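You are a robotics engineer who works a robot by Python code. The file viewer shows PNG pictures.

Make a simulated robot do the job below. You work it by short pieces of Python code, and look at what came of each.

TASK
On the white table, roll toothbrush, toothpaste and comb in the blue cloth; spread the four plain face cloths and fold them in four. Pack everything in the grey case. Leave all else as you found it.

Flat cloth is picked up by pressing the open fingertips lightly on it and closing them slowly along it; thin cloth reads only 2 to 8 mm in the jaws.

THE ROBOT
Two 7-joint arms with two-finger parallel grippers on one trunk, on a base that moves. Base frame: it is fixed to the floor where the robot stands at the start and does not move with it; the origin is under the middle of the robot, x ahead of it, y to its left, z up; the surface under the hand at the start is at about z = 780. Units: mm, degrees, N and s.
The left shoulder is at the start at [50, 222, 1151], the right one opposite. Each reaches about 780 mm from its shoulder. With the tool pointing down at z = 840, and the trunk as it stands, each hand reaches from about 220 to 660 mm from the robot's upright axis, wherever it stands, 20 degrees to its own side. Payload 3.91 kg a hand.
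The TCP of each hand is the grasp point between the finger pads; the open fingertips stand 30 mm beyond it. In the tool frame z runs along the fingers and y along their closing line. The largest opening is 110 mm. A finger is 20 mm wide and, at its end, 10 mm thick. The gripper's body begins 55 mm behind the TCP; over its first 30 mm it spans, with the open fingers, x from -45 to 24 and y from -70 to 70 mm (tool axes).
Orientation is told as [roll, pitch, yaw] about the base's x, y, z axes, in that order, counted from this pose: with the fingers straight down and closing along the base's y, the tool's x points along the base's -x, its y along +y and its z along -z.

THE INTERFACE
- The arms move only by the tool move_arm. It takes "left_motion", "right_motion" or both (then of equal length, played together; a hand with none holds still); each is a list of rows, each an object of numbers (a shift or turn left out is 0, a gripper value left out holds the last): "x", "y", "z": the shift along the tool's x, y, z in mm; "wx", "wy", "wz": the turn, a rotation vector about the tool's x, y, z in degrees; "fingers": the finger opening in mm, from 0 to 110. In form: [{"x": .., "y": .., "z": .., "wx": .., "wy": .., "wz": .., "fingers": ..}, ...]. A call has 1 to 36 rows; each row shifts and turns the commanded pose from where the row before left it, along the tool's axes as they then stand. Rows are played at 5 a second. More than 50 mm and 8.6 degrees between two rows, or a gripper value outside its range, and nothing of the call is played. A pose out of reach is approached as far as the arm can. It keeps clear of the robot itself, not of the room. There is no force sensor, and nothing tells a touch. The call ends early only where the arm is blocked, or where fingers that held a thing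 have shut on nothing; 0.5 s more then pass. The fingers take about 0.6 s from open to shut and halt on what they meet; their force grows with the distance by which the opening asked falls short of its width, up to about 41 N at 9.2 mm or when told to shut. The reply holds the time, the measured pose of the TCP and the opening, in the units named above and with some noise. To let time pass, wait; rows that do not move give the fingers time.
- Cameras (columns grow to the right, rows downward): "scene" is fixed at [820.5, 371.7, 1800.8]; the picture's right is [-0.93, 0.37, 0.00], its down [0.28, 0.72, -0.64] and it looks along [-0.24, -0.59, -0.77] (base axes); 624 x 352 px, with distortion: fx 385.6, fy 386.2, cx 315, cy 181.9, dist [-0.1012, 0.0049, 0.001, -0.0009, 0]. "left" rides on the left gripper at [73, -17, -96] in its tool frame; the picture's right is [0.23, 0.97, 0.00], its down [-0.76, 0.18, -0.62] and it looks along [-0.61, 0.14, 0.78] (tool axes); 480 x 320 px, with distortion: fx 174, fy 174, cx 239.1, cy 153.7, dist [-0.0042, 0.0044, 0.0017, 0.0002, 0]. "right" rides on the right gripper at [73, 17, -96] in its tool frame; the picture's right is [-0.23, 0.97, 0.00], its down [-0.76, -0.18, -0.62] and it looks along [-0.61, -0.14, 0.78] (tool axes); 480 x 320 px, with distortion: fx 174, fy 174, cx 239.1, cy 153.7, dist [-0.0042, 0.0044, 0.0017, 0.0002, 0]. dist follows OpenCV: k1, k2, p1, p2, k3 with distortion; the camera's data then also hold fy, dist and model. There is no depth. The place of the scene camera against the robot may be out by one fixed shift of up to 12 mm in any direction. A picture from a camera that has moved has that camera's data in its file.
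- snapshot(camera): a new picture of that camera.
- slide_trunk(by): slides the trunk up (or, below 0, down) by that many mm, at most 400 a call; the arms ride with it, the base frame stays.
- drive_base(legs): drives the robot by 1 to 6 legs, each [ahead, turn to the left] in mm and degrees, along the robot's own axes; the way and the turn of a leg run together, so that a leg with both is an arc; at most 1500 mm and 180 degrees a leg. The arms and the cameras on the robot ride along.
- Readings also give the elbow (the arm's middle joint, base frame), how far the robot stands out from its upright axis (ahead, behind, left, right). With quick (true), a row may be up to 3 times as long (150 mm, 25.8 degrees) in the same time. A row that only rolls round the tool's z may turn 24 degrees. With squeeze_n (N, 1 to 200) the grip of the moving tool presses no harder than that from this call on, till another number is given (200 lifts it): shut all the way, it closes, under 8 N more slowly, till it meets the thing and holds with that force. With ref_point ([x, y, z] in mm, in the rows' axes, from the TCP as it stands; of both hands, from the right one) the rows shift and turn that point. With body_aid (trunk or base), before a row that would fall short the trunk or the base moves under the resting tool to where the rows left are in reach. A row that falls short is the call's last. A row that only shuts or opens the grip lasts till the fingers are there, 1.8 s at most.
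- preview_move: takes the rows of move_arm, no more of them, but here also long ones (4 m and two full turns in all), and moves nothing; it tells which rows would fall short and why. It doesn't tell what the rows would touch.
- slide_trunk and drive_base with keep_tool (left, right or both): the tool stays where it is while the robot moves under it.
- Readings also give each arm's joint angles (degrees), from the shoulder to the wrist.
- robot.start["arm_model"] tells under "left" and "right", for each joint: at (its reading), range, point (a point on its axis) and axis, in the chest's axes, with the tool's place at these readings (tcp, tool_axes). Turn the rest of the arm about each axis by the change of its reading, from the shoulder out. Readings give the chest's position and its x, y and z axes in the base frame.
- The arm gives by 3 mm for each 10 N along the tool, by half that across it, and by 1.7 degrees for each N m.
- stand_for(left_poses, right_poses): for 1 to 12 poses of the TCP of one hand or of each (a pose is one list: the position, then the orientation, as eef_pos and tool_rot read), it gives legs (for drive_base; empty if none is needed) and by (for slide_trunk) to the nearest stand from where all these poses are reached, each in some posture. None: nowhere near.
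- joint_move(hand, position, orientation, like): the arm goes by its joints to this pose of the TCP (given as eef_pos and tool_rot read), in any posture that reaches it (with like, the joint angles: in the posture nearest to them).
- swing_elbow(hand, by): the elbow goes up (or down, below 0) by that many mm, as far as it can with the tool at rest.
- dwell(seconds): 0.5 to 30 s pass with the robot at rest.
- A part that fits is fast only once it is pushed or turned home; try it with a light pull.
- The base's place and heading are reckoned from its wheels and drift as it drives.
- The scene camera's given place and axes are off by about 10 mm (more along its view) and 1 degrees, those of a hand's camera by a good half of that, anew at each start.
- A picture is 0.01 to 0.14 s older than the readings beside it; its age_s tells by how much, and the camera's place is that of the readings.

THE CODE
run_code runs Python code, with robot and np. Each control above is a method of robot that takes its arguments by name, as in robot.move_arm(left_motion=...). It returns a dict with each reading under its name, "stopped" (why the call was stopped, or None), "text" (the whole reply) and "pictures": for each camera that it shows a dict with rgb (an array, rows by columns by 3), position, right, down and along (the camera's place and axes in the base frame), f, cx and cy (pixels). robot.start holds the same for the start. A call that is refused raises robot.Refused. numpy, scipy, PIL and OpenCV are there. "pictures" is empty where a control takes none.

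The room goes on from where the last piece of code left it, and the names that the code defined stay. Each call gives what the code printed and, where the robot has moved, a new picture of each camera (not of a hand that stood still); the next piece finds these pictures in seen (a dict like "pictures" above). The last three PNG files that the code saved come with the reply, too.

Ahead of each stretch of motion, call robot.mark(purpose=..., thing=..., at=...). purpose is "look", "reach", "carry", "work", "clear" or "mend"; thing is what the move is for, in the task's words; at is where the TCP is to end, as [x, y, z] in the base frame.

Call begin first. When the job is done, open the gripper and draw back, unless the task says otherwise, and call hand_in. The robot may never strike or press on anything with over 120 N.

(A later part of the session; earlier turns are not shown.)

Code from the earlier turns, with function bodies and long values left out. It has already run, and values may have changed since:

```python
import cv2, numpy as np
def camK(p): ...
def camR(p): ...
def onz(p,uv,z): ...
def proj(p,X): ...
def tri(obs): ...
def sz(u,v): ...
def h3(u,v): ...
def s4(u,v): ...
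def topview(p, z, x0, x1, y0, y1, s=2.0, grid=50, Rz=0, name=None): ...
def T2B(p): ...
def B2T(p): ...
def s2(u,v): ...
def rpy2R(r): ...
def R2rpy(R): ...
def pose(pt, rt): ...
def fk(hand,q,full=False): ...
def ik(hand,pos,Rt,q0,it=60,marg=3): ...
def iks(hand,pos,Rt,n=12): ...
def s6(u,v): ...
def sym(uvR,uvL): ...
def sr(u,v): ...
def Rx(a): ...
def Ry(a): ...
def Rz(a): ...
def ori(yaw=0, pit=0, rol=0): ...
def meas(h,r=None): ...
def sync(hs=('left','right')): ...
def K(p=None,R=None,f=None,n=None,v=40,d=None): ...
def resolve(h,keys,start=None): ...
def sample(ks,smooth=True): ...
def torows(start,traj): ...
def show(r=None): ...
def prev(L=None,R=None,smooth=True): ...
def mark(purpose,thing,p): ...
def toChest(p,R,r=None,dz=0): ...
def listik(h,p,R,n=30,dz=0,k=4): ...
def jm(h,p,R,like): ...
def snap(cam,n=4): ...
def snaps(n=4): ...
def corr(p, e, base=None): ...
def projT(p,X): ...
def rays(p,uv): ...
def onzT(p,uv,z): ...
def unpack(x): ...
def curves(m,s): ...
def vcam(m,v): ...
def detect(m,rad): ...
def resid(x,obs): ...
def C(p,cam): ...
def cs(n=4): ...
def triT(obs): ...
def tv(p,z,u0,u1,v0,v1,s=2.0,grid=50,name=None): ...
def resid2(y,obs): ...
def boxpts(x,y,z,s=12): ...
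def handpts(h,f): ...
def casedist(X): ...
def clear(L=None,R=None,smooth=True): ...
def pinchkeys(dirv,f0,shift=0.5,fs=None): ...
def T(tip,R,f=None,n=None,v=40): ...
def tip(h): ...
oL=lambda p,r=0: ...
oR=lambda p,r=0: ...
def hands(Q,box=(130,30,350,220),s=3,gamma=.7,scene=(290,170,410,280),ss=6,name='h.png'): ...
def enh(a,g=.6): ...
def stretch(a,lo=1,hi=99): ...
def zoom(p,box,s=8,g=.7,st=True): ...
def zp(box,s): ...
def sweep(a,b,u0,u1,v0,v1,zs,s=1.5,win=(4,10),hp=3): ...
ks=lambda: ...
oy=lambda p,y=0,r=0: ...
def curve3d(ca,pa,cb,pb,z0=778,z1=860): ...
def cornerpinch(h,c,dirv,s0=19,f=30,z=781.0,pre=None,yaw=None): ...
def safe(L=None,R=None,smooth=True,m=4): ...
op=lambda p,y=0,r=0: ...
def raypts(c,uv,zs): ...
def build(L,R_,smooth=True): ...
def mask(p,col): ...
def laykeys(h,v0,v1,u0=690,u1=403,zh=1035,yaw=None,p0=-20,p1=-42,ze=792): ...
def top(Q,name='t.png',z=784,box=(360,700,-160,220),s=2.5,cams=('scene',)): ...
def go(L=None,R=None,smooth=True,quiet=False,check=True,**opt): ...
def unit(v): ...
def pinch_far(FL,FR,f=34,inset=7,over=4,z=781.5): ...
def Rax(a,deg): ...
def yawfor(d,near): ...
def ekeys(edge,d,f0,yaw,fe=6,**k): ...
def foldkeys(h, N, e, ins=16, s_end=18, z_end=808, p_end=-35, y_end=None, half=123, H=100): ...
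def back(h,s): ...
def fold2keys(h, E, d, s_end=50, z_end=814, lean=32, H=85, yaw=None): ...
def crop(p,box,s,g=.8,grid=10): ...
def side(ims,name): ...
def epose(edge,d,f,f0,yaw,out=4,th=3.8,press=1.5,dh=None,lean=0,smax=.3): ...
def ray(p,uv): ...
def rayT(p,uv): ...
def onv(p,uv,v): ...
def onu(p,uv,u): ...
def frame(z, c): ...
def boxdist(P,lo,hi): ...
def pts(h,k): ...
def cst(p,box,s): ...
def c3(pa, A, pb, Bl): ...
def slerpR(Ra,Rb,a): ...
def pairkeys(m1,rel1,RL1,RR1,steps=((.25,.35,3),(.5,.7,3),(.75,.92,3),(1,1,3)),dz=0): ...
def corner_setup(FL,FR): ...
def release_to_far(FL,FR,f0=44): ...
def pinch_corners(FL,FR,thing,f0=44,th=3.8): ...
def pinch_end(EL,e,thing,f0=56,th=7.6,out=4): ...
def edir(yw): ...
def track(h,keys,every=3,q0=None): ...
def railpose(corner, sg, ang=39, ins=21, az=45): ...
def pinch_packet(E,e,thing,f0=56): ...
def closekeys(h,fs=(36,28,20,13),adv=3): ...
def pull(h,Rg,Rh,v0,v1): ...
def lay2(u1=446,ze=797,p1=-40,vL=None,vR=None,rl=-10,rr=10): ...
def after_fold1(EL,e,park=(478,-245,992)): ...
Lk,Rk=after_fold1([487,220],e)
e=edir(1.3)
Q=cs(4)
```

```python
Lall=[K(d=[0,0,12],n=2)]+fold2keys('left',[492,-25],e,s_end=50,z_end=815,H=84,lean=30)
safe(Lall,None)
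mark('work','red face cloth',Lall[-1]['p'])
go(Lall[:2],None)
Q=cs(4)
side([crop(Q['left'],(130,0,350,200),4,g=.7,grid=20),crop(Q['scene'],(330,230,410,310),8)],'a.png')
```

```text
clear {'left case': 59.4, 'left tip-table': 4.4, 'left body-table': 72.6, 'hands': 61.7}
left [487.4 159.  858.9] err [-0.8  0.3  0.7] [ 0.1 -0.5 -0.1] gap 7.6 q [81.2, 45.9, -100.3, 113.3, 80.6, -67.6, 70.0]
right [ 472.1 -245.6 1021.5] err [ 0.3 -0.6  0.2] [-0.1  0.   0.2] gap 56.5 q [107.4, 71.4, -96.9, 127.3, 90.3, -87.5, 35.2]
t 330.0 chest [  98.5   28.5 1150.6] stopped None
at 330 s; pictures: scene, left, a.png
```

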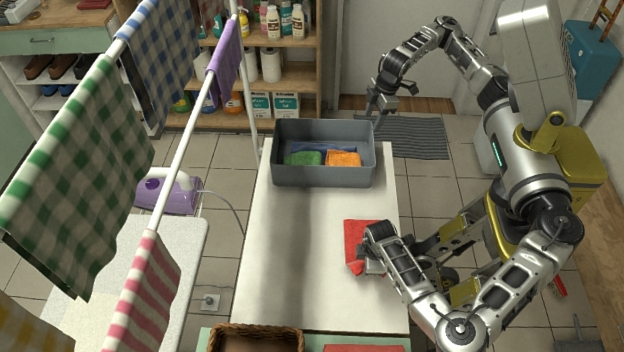

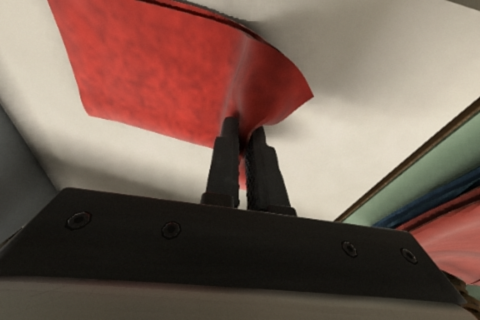

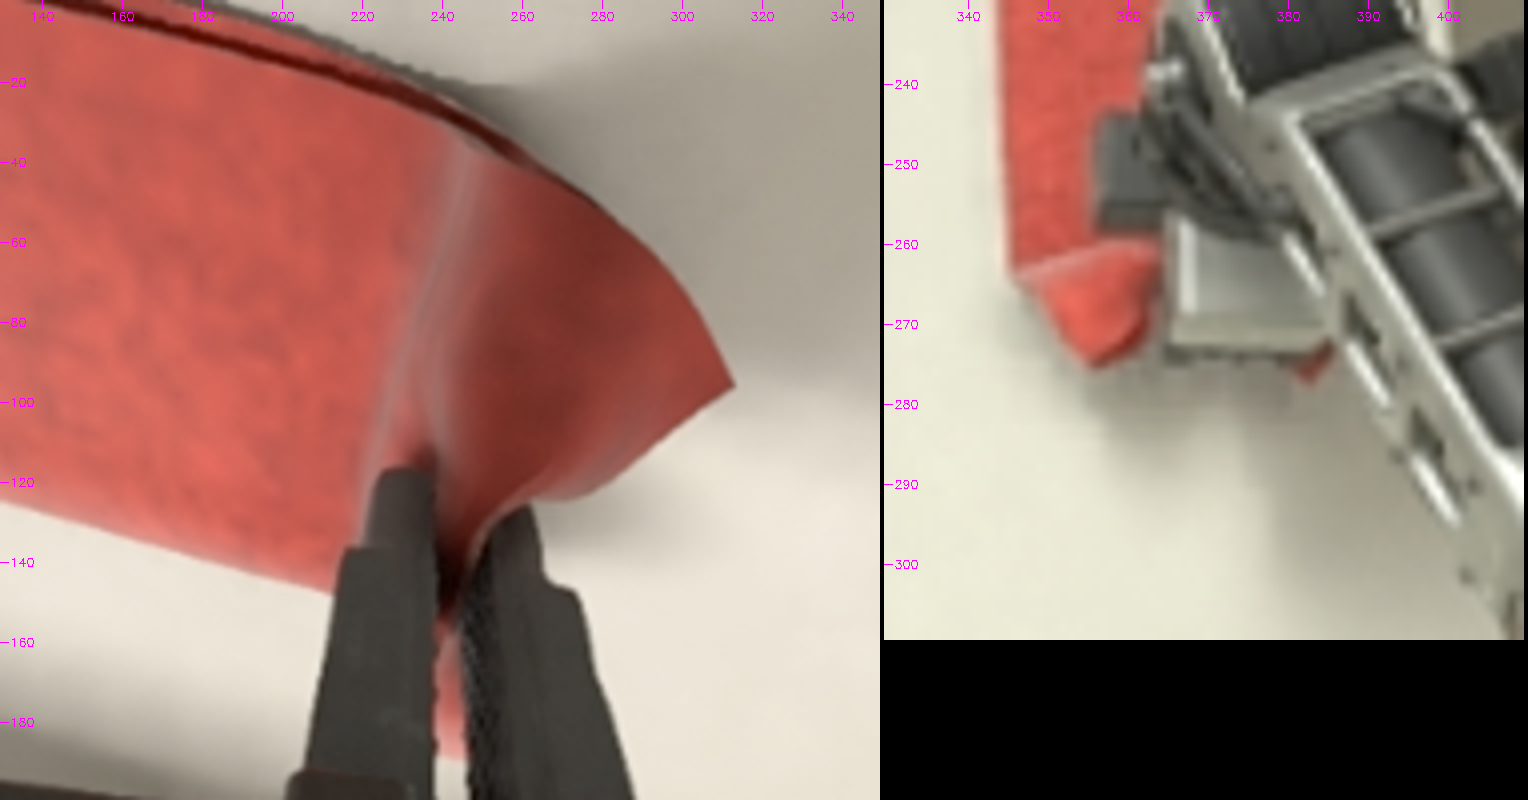

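```python
go(Lall[2:],None)
Q=cs(4)
top(Q,'t.png',z=789,box=(380,600,-100,160),s=2,cams=('scene','left'))
hands(Q,box=(100,0,400,220),s=2,name='h.png',scene=(310,190,420,300))
```

```text
left [490.3   9.5 841.2] err [-0.9 -0.5  0.2] [ 0.  -0.1  0.2] gap 7.2 q [82.5, -9.6, -110.0, 70.8, 85.7, -99.8, 84.2]
right [ 472.1 -245.9 1021.3] err [ 0.4 -0.9 -0. ] [-0.1  0.   0.2] gap 56.5 q [107.5, 71.4, -96.8, 127.2, 90.4, -87.6, 35.1]
t 332.0 chest [  98.5   28.3 1149.5] stopped None
at 332 s; pictures: scene, left, t.png, h.png
```

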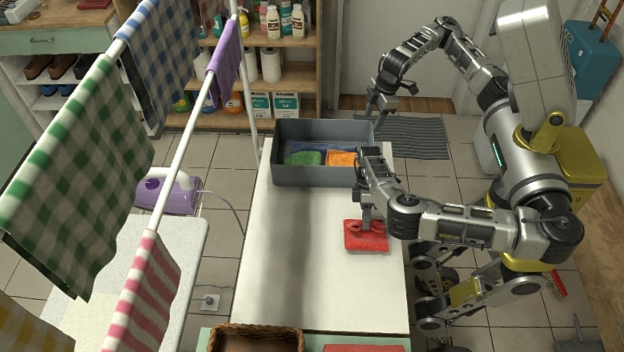

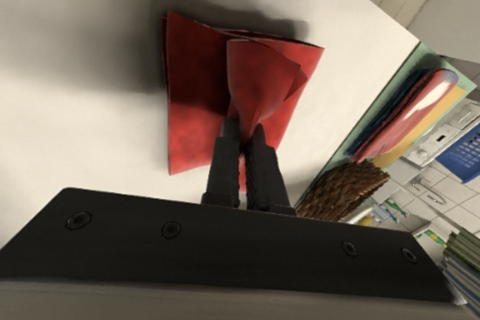

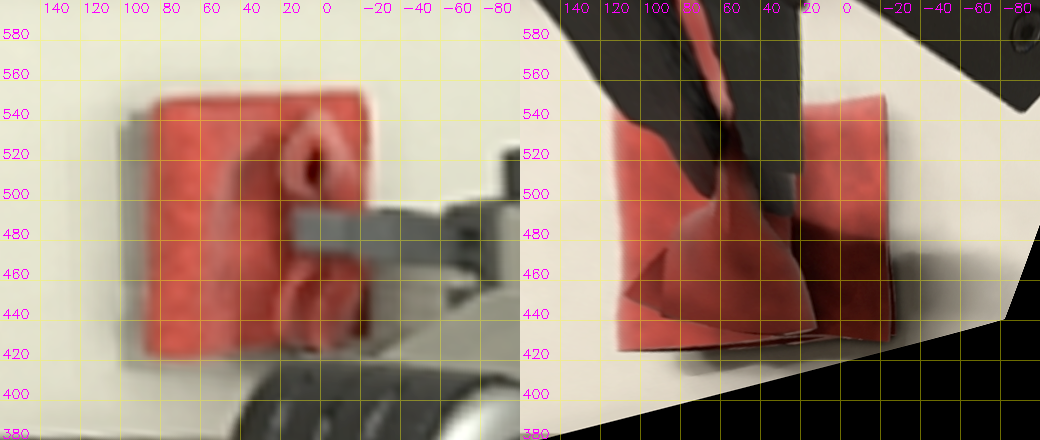

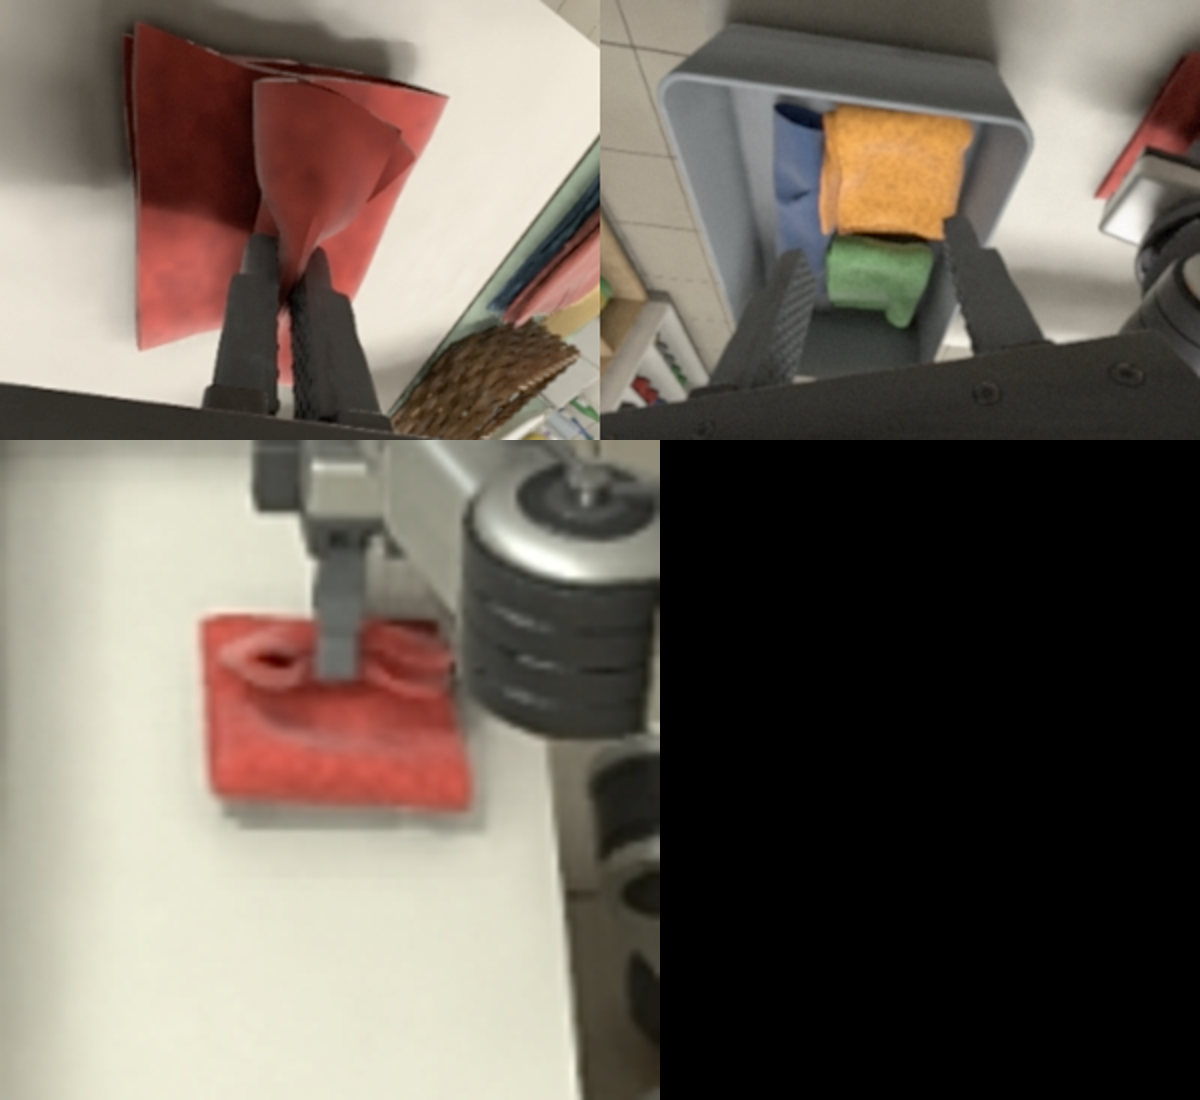

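```python
e3=np.array([*e,0])
rel=[K(d=e3*3+[0,0,3],f=44,n=3),K(d=back('left',32)+[0,0,6],n=3),T([505,50,905],op(-8,-8,15),44,n=3)]
RpL=Rz(20)@Rx(-55)@ori(-90)
app=[T([560,190,960],op(-14,-55,-20),36,n=6),T([620,285,985],RpL,30,n=7)]
hR,dnR,cR=ekeys([488,91],e,56,1,th=14.6,out=6,fe=16,smax=.45);hR['p']=hR['p']+[0,0,18];hR['n']=7
safe(rel,None)
mark('clear','red face cloth',rel[-1]['p'])
go(rel,None,quiet=True)
Rk=[K(n=3),T([480,-95,930],op(-8,8,0),56,n=6),hR]
safe(app,Rk);prev(app,Rk)
safe(app+[K(n=9)],Rk+[dnR,dict(cR[-2],n=3,f=20)])
mark('reach','red face cloth',hR['p'])
go(app,Rk)
Q=cs(6)
top(Q,'t.png',z=790,box=(370,600,-130,160),s=2.2,cams=('scene','right'))
side([crop(Q['right'],(90,0,330,200),4,grid=20)],'a.png')
```

```text
clear {'left case': 61.5, 'left tip-table': 22.0, 'left body-table': 80.5, 'hands': 36.3}
clear {'left case': 182.3, 'left tip-table': 127.3, 'left body-table': 192.6, 'right case': 44.6, 'right tip-table': 41.0, 'right body-table': 120.0, 'hands': 141.7}
rows 17 max step 33.9
every row is in reach
clear {'left case': 182.7, 'left tip-table': 127.5, 'left body-table': 192.6, 'right case': 45.6, 'right tip-table': -1.8, 'right body-table': 59.7, 'hands': 101.2}
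left [ 610.4  308.  1003.3] err [-1.2 -0.   1.1] [ 0.1 -0.2  0. ] gap 29.2 q [76.6, 68.8, -79.3, 85.8, 134.9, -58.8, -68.6]
right [488.3  73.9 858.2] err [-0.1 -0.8 -0.2] [-0.1  0.3  0.1] gap 56.5 q [85.0, -3.4, -104.9, 80.5, 86.2, -87.2, 83.5]
t 338.2 chest [  98.5   28.2 1150.7] stopped None
at 338 s; pictures: scene, right, left, t.png, a.png
```

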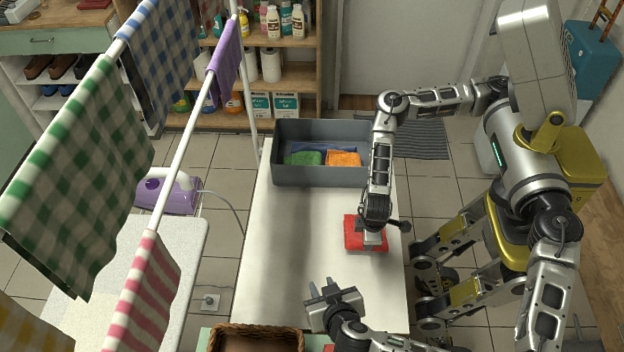

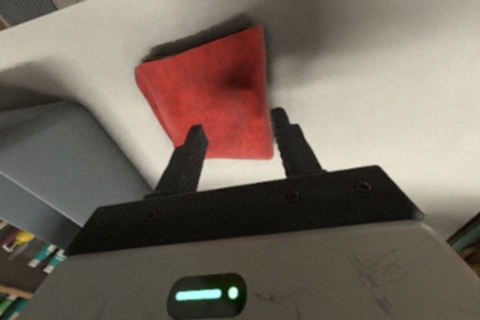

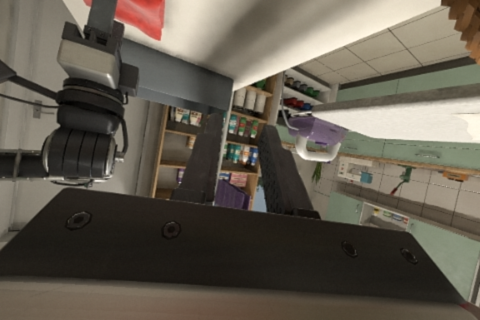

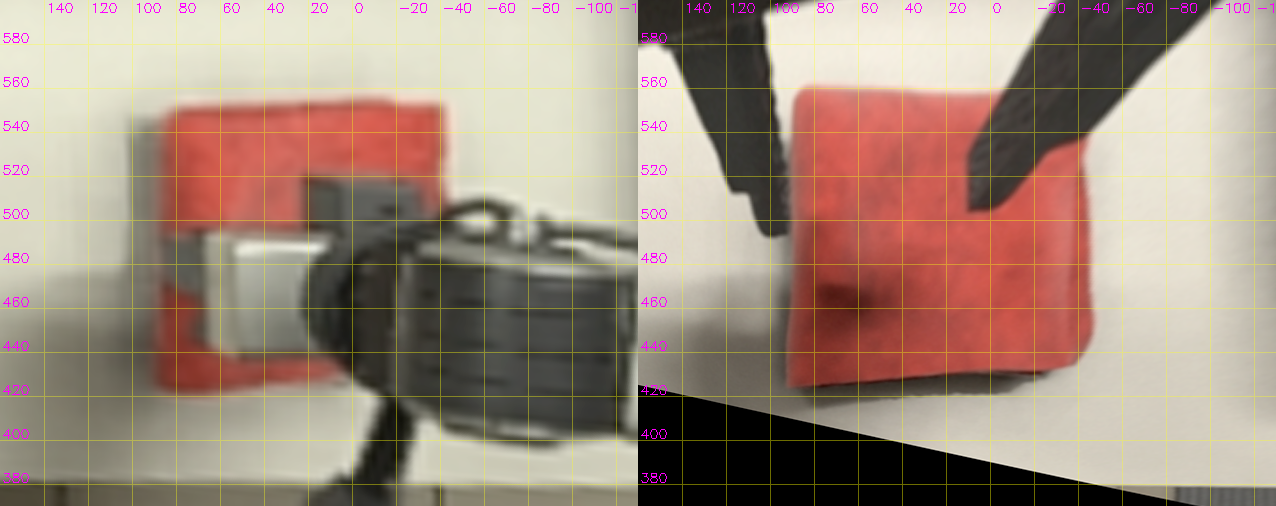

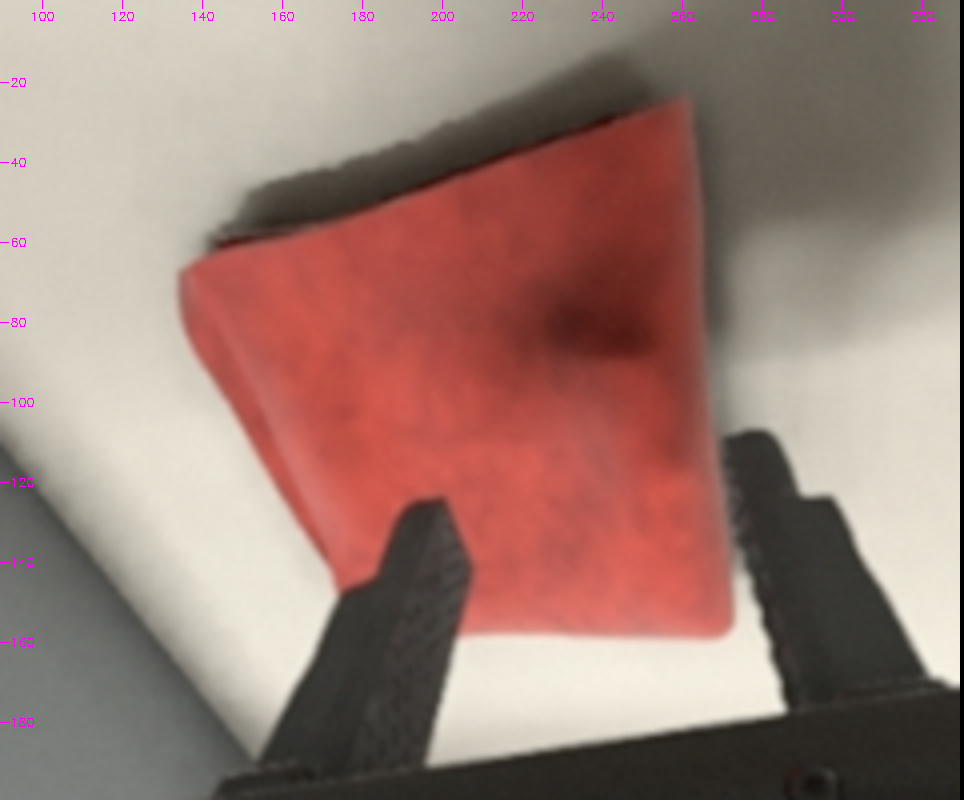

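```python
pinch_packet([488,90.5],edir(0),'red face cloth')
Q=cs(3)
side([crop(Q['right'],(100,0,360,200),4,grid=20),crop(Q['scene'],(330,190,420,280),8)],'a.png')
```

```text
clear {'right case': 182.2, 'right tip-table': -1.0, 'right body-table': 78.0, 'hands': 134.5}
left [ 610.2  308.2 1003.4] err [-1.4  0.1  1.2] [ 0.1 -0.2  0. ] gap 29.2 q [76.6, 68.8, -79.3, 85.8, 134.9, -58.8, -68.6]
right [488.   74.2 817.5] err [-0.  -0.   1.1] [-0.1 -0.3  0.1] gap 56.2 q [81.4, -4.9, -108.8, 77.1, 83.6, -82.9, 84.1]
t 339.2 chest [  98.3   28.4 1150.8] stopped None
left [ 610.2  308.3 1003.4] err [-1.4  0.2  1.2] [ 0.1 -0.2  0. ] gap 29.2 q [76.6, 68.8, -79.3, 85.8, 134.9, -58.8, -68.6]
right [488.5  60.7 817.2] err [ 0.5 -0.4  0.9] [-0.3 -0.4  0.2] gap 16.2 q [80.8, -12.7, -112.8, 67.4, 85.1, -94.1, 82.2]
t 341.8 chest [  98.3   28.3 1150.7] stopped None
at 342 s; pictures: scene, right, a.png
```

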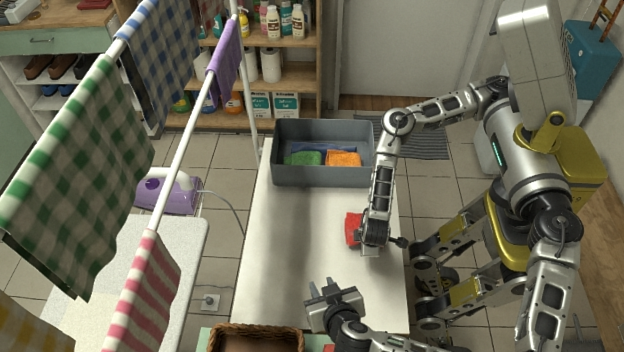

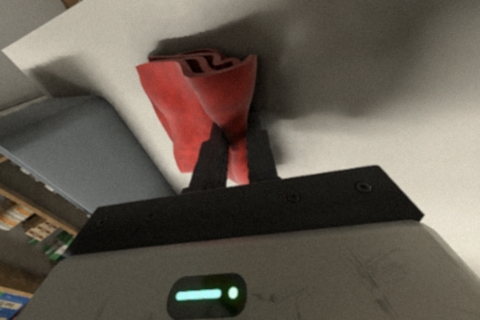

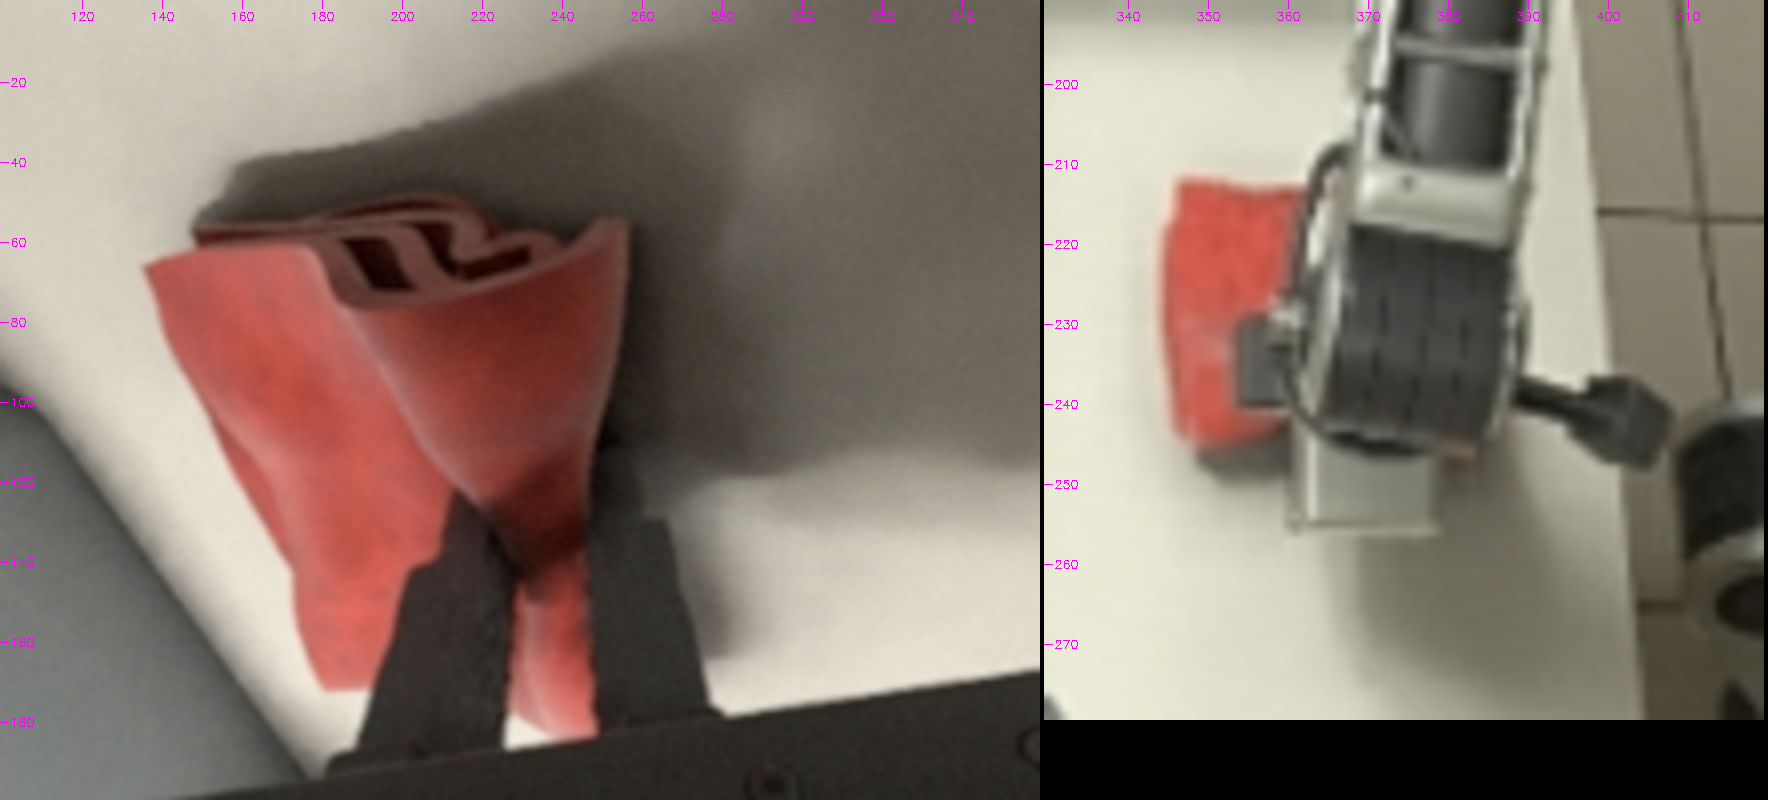

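```python
Rk=[K(d=[0,-4,14],n=2),T([492,15,865],op(-4,8,-24),n=3),T([545,-50,975],op(-18,45,-14),n=5),T([630,-150,1012],op(-30,78,-3),n=5),T([705,-222,1000],op(-33,90),n=4)]
safe(None,Rk);prev(None,Rk)
mark('carry','red face cloth',T([660,-227,835],op(-36,90))['p'])
go(None,Rk)
Q=cs(3)
side([crop(Q['right'],(100,0,380,220),3,grid=20),crop(Q['scene'],(250,90,390,200),7,grid=10)],'a.png')
```

```text
clear {'right case': 112.8, 'right tip-table': 6.2, 'right body-table': 64.6, 'hands': 101.8}
rows 19 max step 30.5
every row is in reach
left [ 610.4  308.3 1003.3] err [-1.2  0.2  1.1] [ 0.1 -0.2  0. ] gap 29.2 q [76.6, 68.8, -79.3, 85.8, 134.9, -58.9, -68.6]
right [ 687.7 -223.  1026.2] err [-0.9 -1.   1. ] [ 0.1 -0.3 -0. ] gap 11.9 q [105.4, 46.9, -105.6, 91.0, 76.0, -61.9, -41.1]
t 346.3 chest [  98.5   28.3 1150.4] stopped None
at 347 s; pictures: scene, right, a.png
```

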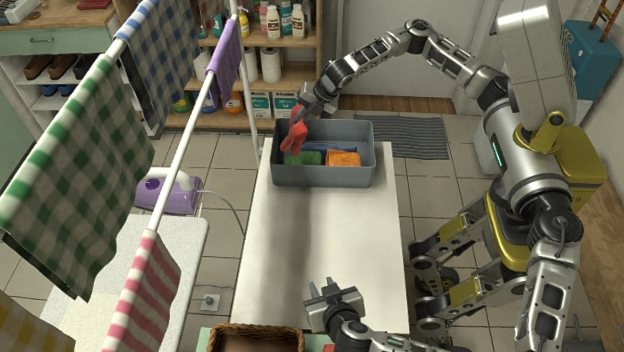

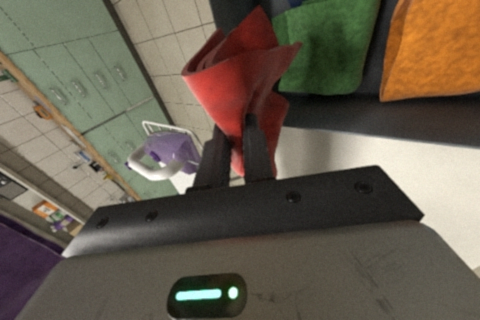

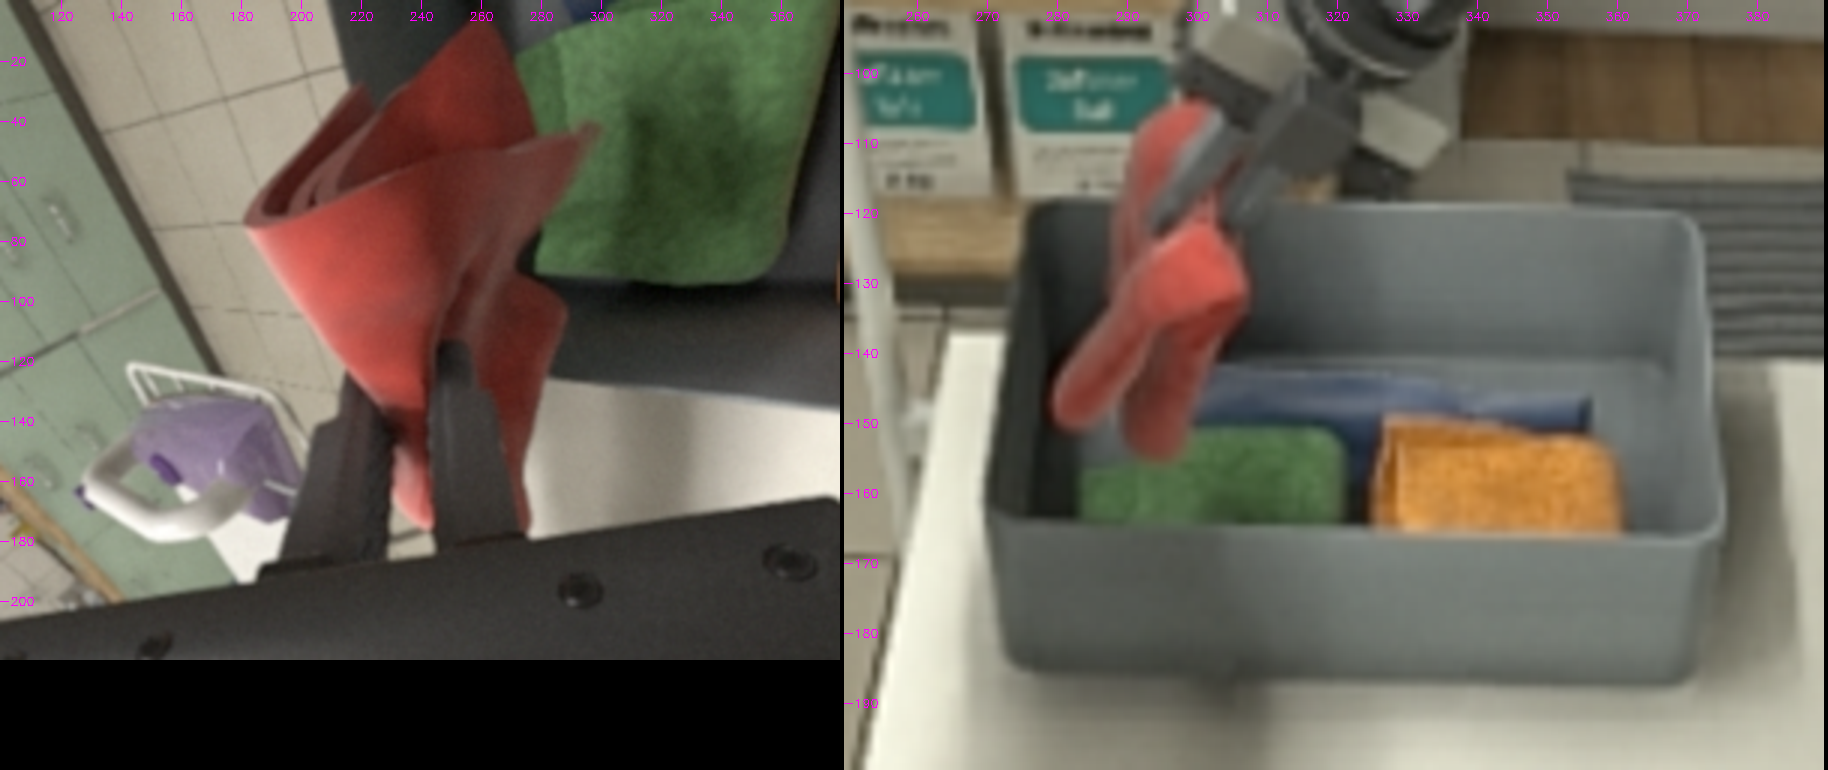

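```python
print(onv(Q['scene'],(294,154),-168),onv(Q['scene'],(282,149),-168))
vc=-227
Rk=[T([730,vc,950],op(-35,90),n=3),T([735,vc,902],op(-37,90),n=3),T([719,vc,868],op(-38,90),n=2),T([688,vc,843],op(-38,90),n=2),T([660,vc,834],op(-38,90),n=3)]
safe(None,Rk)
go(None,Rk)
Q=cs(4)
side([crop(Q['right'],(100,0,380,220),3,grid=20),crop(Q['scene'],(260,90,400,200),7,grid=10)],'a.png')
```

```text
[ 713.  -168.   923.6] [ 749.  -168.   944.5]
clear {'right case': 26.0, 'right tip-table': 44.2, 'right body-table': 85.9, 'hands': 456.0}
left [ 610.3  308.2 1003.3] err [-1.3  0.1  1.1] [ 0.1 -0.2  0. ] gap 29.2 q [76.6, 68.8, -79.3, 85.8, 134.9, -58.9, -68.6]
right [ 641.4 -228.   858.7] err [-0.1 -1.   1.1] [ 0.2 -0.1  0.1] gap 11.9 q [84.9, 52.0, -110.6, 100.6, 41.7, -47.4, -16.7]
t 349.9 chest [  98.5   28.3 1150.4] stopped None
at 350 s; pictures: scene, right, a.png
```

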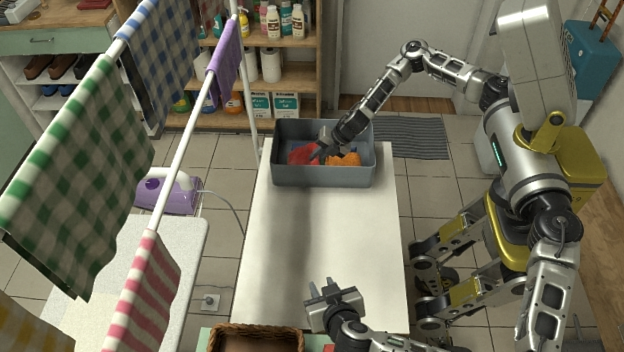

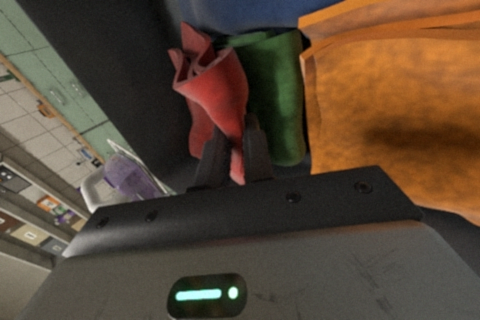

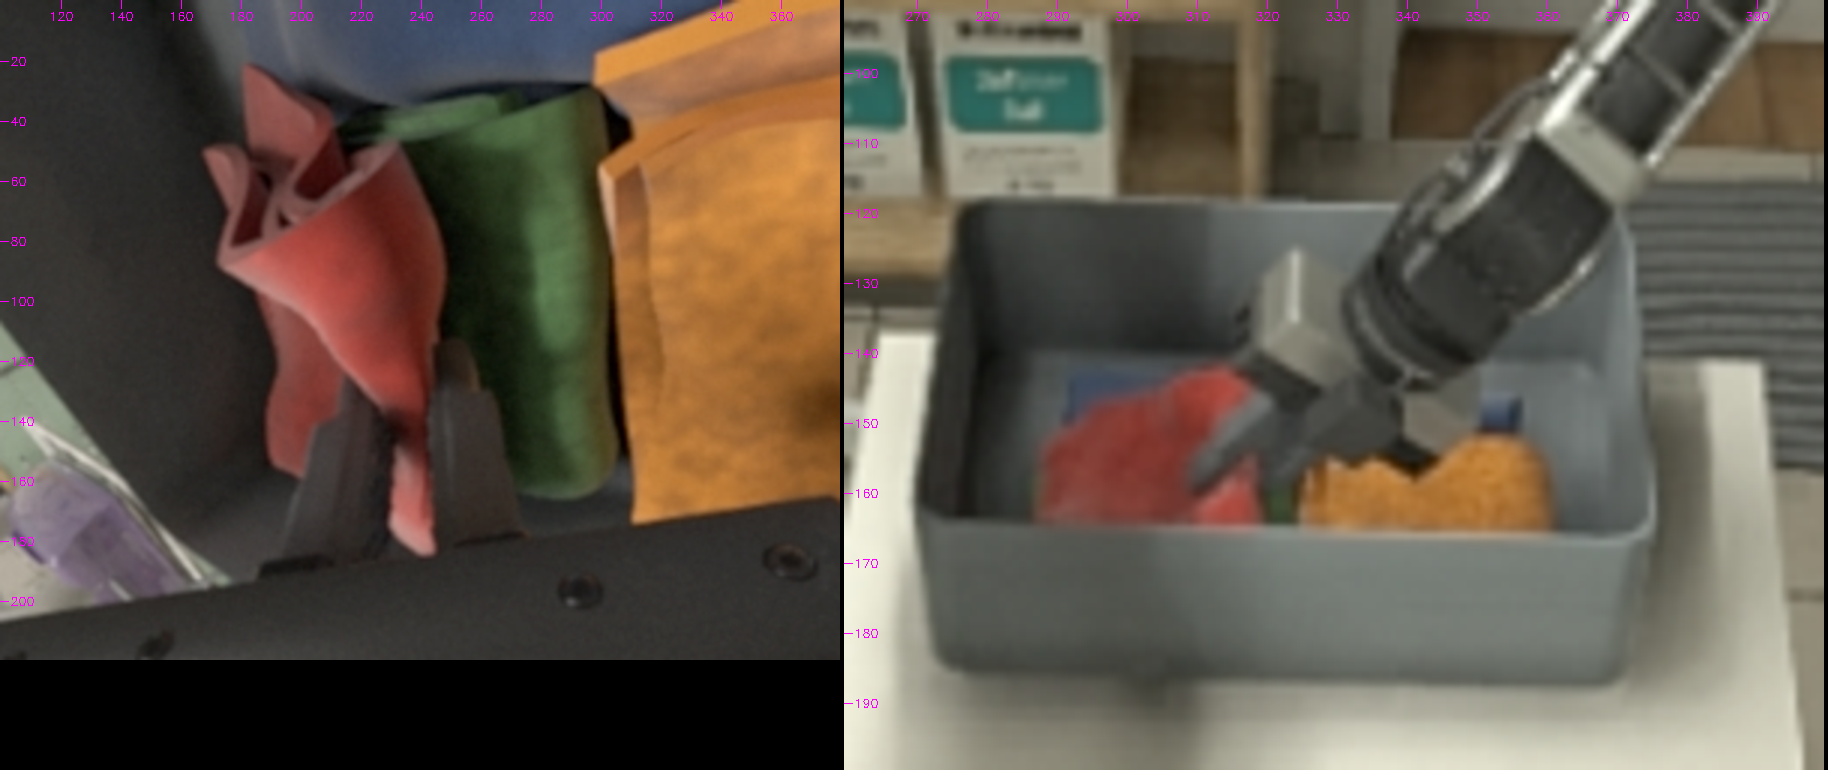

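```python
Rk=[K(d=[-3,1,6],f=42,n=3),K(d=back('right',40)+[0,0,0],n=3),T([640,-215,930],op(-28,88),42,n=3),T([665,-195,990],op(-28,88),42,n=3)]
safe(None,Rk)
mark('clear','red face cloth',Rk[-1]['p'])
go(None,Rk)
Q=cs(6)
top(Q,'t.png',z=815,box=(440,800,-380,-140),s=2.5,cams=('scene','right'))
side([crop(Q['right'],(160,0,400,160),5,grid=20),crop(Q['scene'],(270,120,380,180),7,grid=10)],'a.png')
side([crop(Q['right'],(0,180,140,320),5,g=.6,grid=20),crop(Q['scene'],(195,0,265,130),6,grid=10),crop(Q['left'],(200,160,270,220),8,g=.6)],'b.png')
```

```text
clear {'right case': 25.3, 'right tip-table': 40.9, 'right body-table': 86.7, 'hands': 425.2}
left [ 610.4  308.2 1003.3] err [-1.1  0.1  1.1] [ 0.2 -0.2  0. ] gap 29.2 q [76.7, 68.8, -79.3, 85.8, 134.9, -58.9, -68.6]
right [ 650.1 -195.7 1017.4] err [-0.9 -0.7  0.9] [ 0.1 -0.2 -0. ] gap 42.1 q [105.2, 46.8, -104.0, 97.8, 77.3, -68.1, -33.7]
t 352.8 chest [  98.6   28.1 1150.1] stopped None
at 353 s; pictures: scene, right, t.png, a.png, b.png
```

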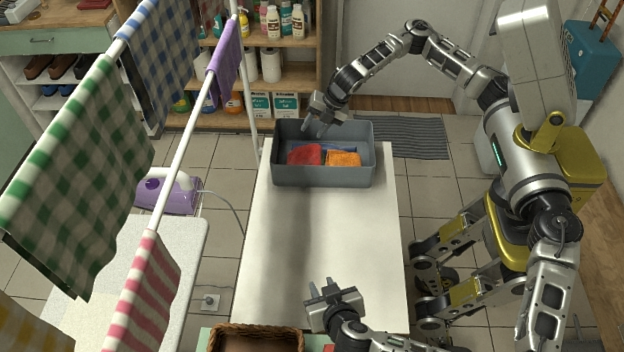

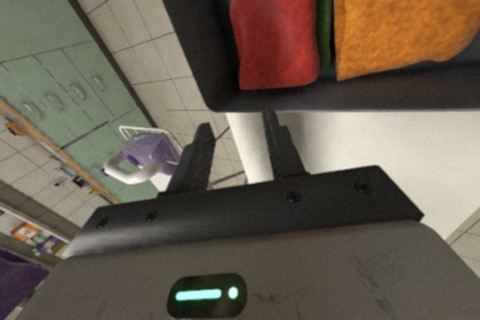

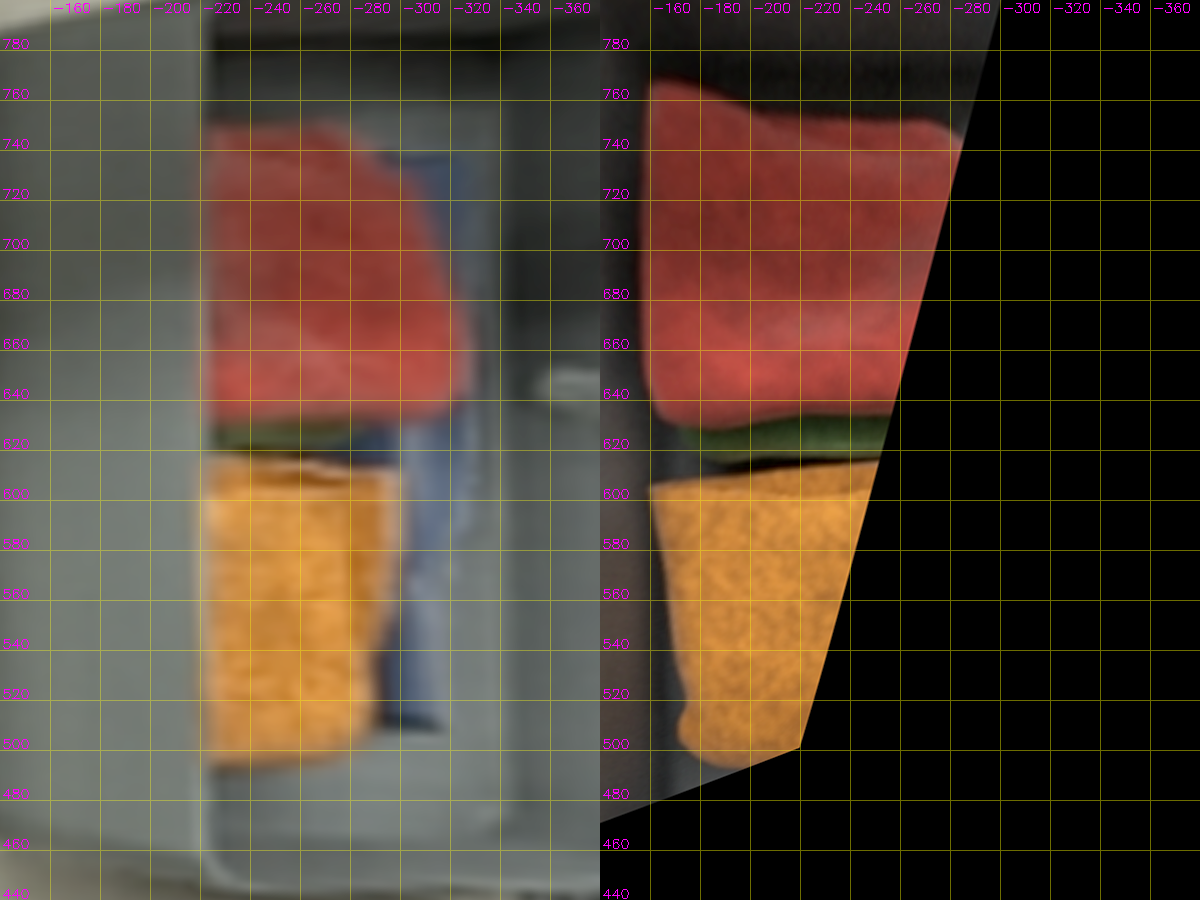

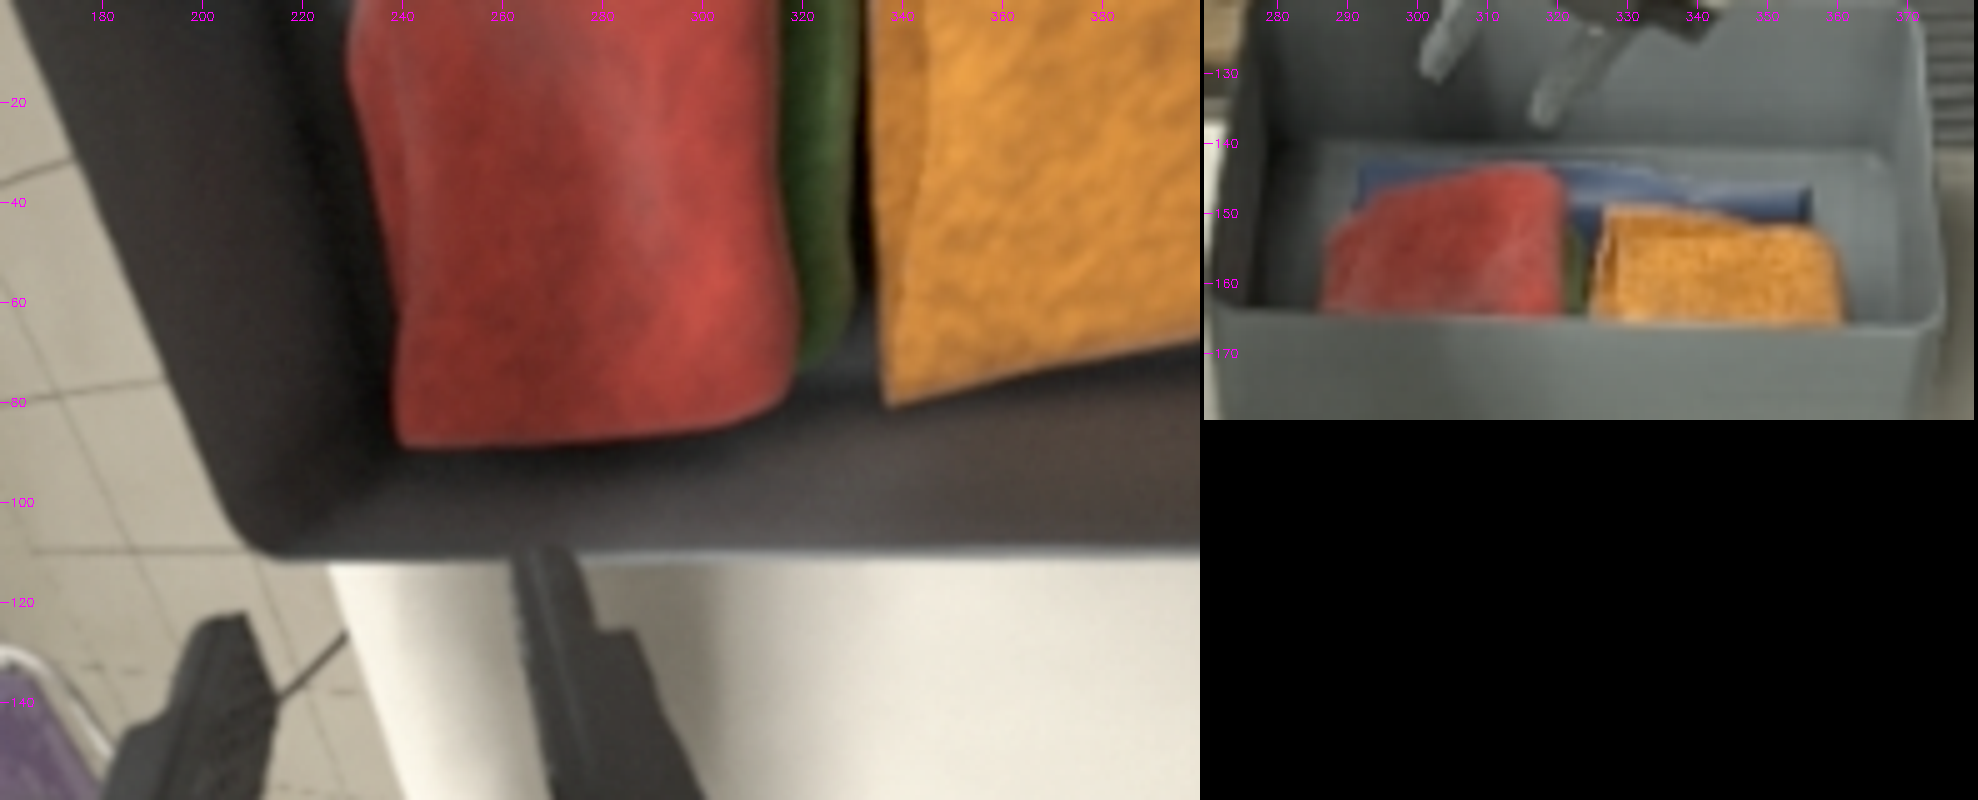

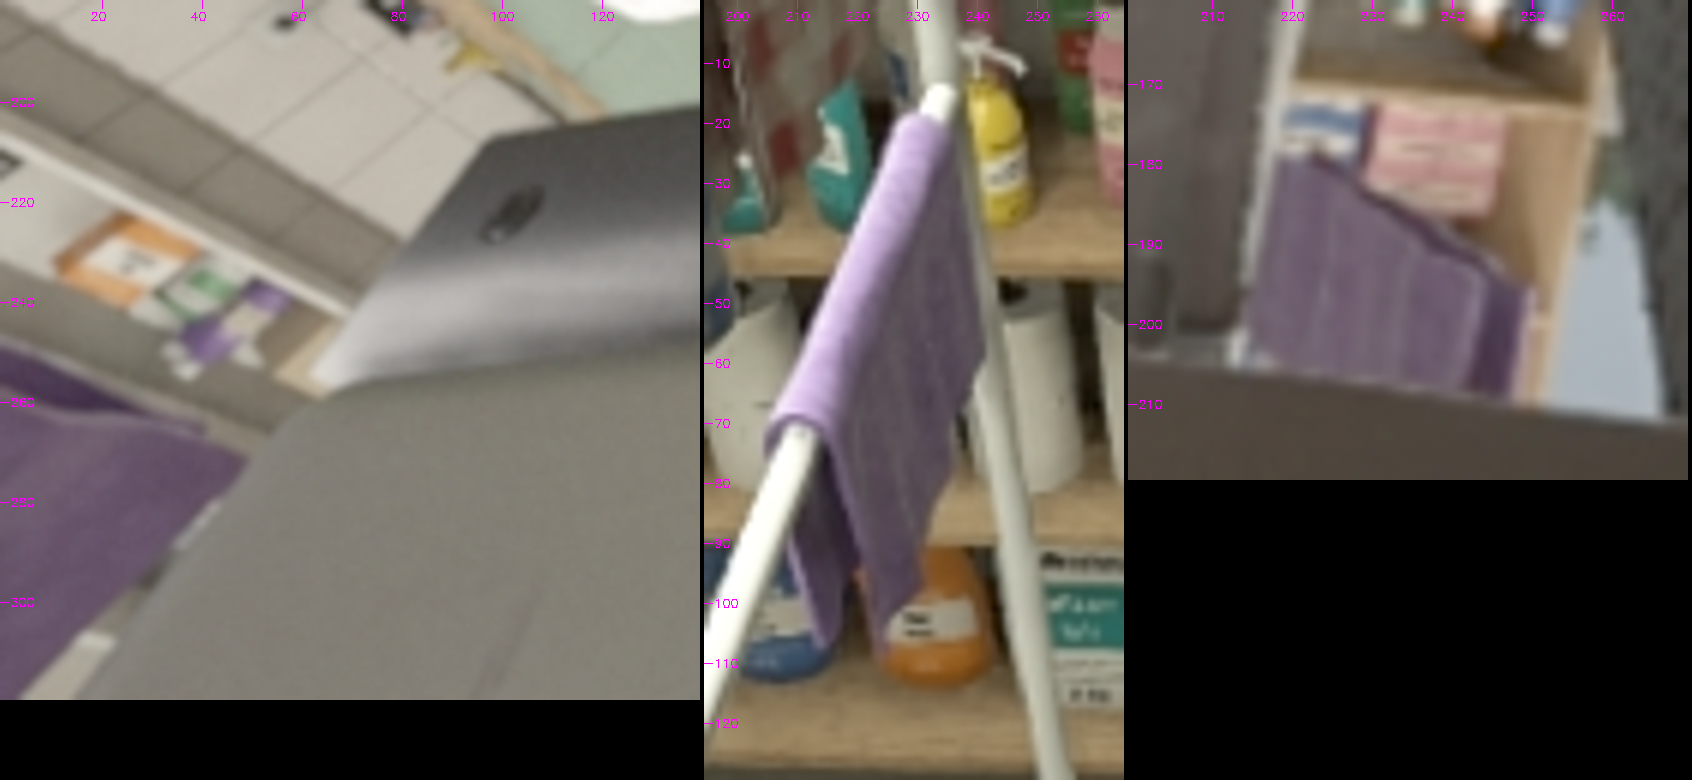

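```python
S=Q['scene'];QP=Q
print('near-left',triT([(S,(224,109.5)),(Q['left'],(244,193))]),triT([(S,(224,109.5)),(Q['right'],(50,271))]))
print('far-left',triT([(S,(214.5,108)),(Q['left'],(250,195.5)),(Q['right'],(41,265.5))]))
print('near-right',triT([(S,(241,60)),(Q['left'],(218,179.5))]))
def railpose2(corner,sg,ang,az,ins=21,flip=False):
    P,R=railpose(corner,sg,ang,ins,az)
    return P,(R@np.diag([-1,-1,1.]) if flip else R)
for az,ang in((65,39),(55,37),(45,35),(75,41)):
    P_,R_=railpose2([872,-90,1165],1,ang,az,flip=True)
    w=P_-R_[:,2]*220;print('az',az,'ang',ang,'wrist dist',np.linalg.norm(w-[148,-194,1151]).round())
    track('right',[T(P_-R_[:,2]*120,R_,44,n=10),T(P_,R_,44,n=4)],5)
```

```text
near-left (array([ 875.6,  -94.6, 1159.4]), [0.4, 0.4]) (array([ 873.8,  -90.3, 1163.5]), [0.2, 0.2])
far-left (array([ 898.5,  -90.4, 1167. ]), [1.0, 1.3, 0.6])
near-right (array([ 864.3, -304.7, 1169.4]), [1.7, 1.7])
az 65 ang 39 wrist dist 581.0
5 [701, -112, 1022] [97, 38, -106, 111, 22, -70, 17] 0.0
10 [751, -76, 1077] [86, 21, -109, 90, -21, -86, 43] 0.0
15 [821, -83, 1143] [83, 5, -108, 50, -35, -81, 62] 0.0
17 [872, -105, 1180] [84, -4, -108, 23, -35, -64, 70] 0.0
az 55 ang 37 wrist dist 578.0
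5 [699, -102, 1030] [98, 36, -105, 110, 25, -71, 20] 0.0
10 [748, -65, 1087] [88, 19, -107, 91, -14, -88, 48] 0.0
15 [820, -76, 1149] [85, 3, -107, 52, -27, -83, 65] 0.0
17 [872, -105, 1180] [86, -5, -107, 26, -27, -65, 71] 0.0
az 45 ang 35 wrist dist 575.0
5 [697, -95, 1040] [100, 35, -104, 110, 29, -72, 22] 0.0
10 [745, -57, 1098] [90, 17, -105, 91, -7, -90, 52] 0.0
15 [818, -71, 1156] [87, 2, -105, 53, -20, -84, 68] 0.0
17 [872, -105, 1180] [88, -5, -105, 29, -20, -67, 73] 0.0
az 75 ang 41 wrist dist 583.0
5 [704, -123, 1018] [96, 40, -107, 111, 19, -68, 14] 0.0
10 [754, -89, 1071] [84, 24, -109, 90, -28, -82, 39] 0.0
15 [823, -90, 1137] [81, 7, -109, 48, -43, -78, 59] 0.0
17 [872, -105, 1180] [82, -4, -110, 20, -44, -62, 70] 0.0
at 353 s; pictures: none, as the robot has not moved
```

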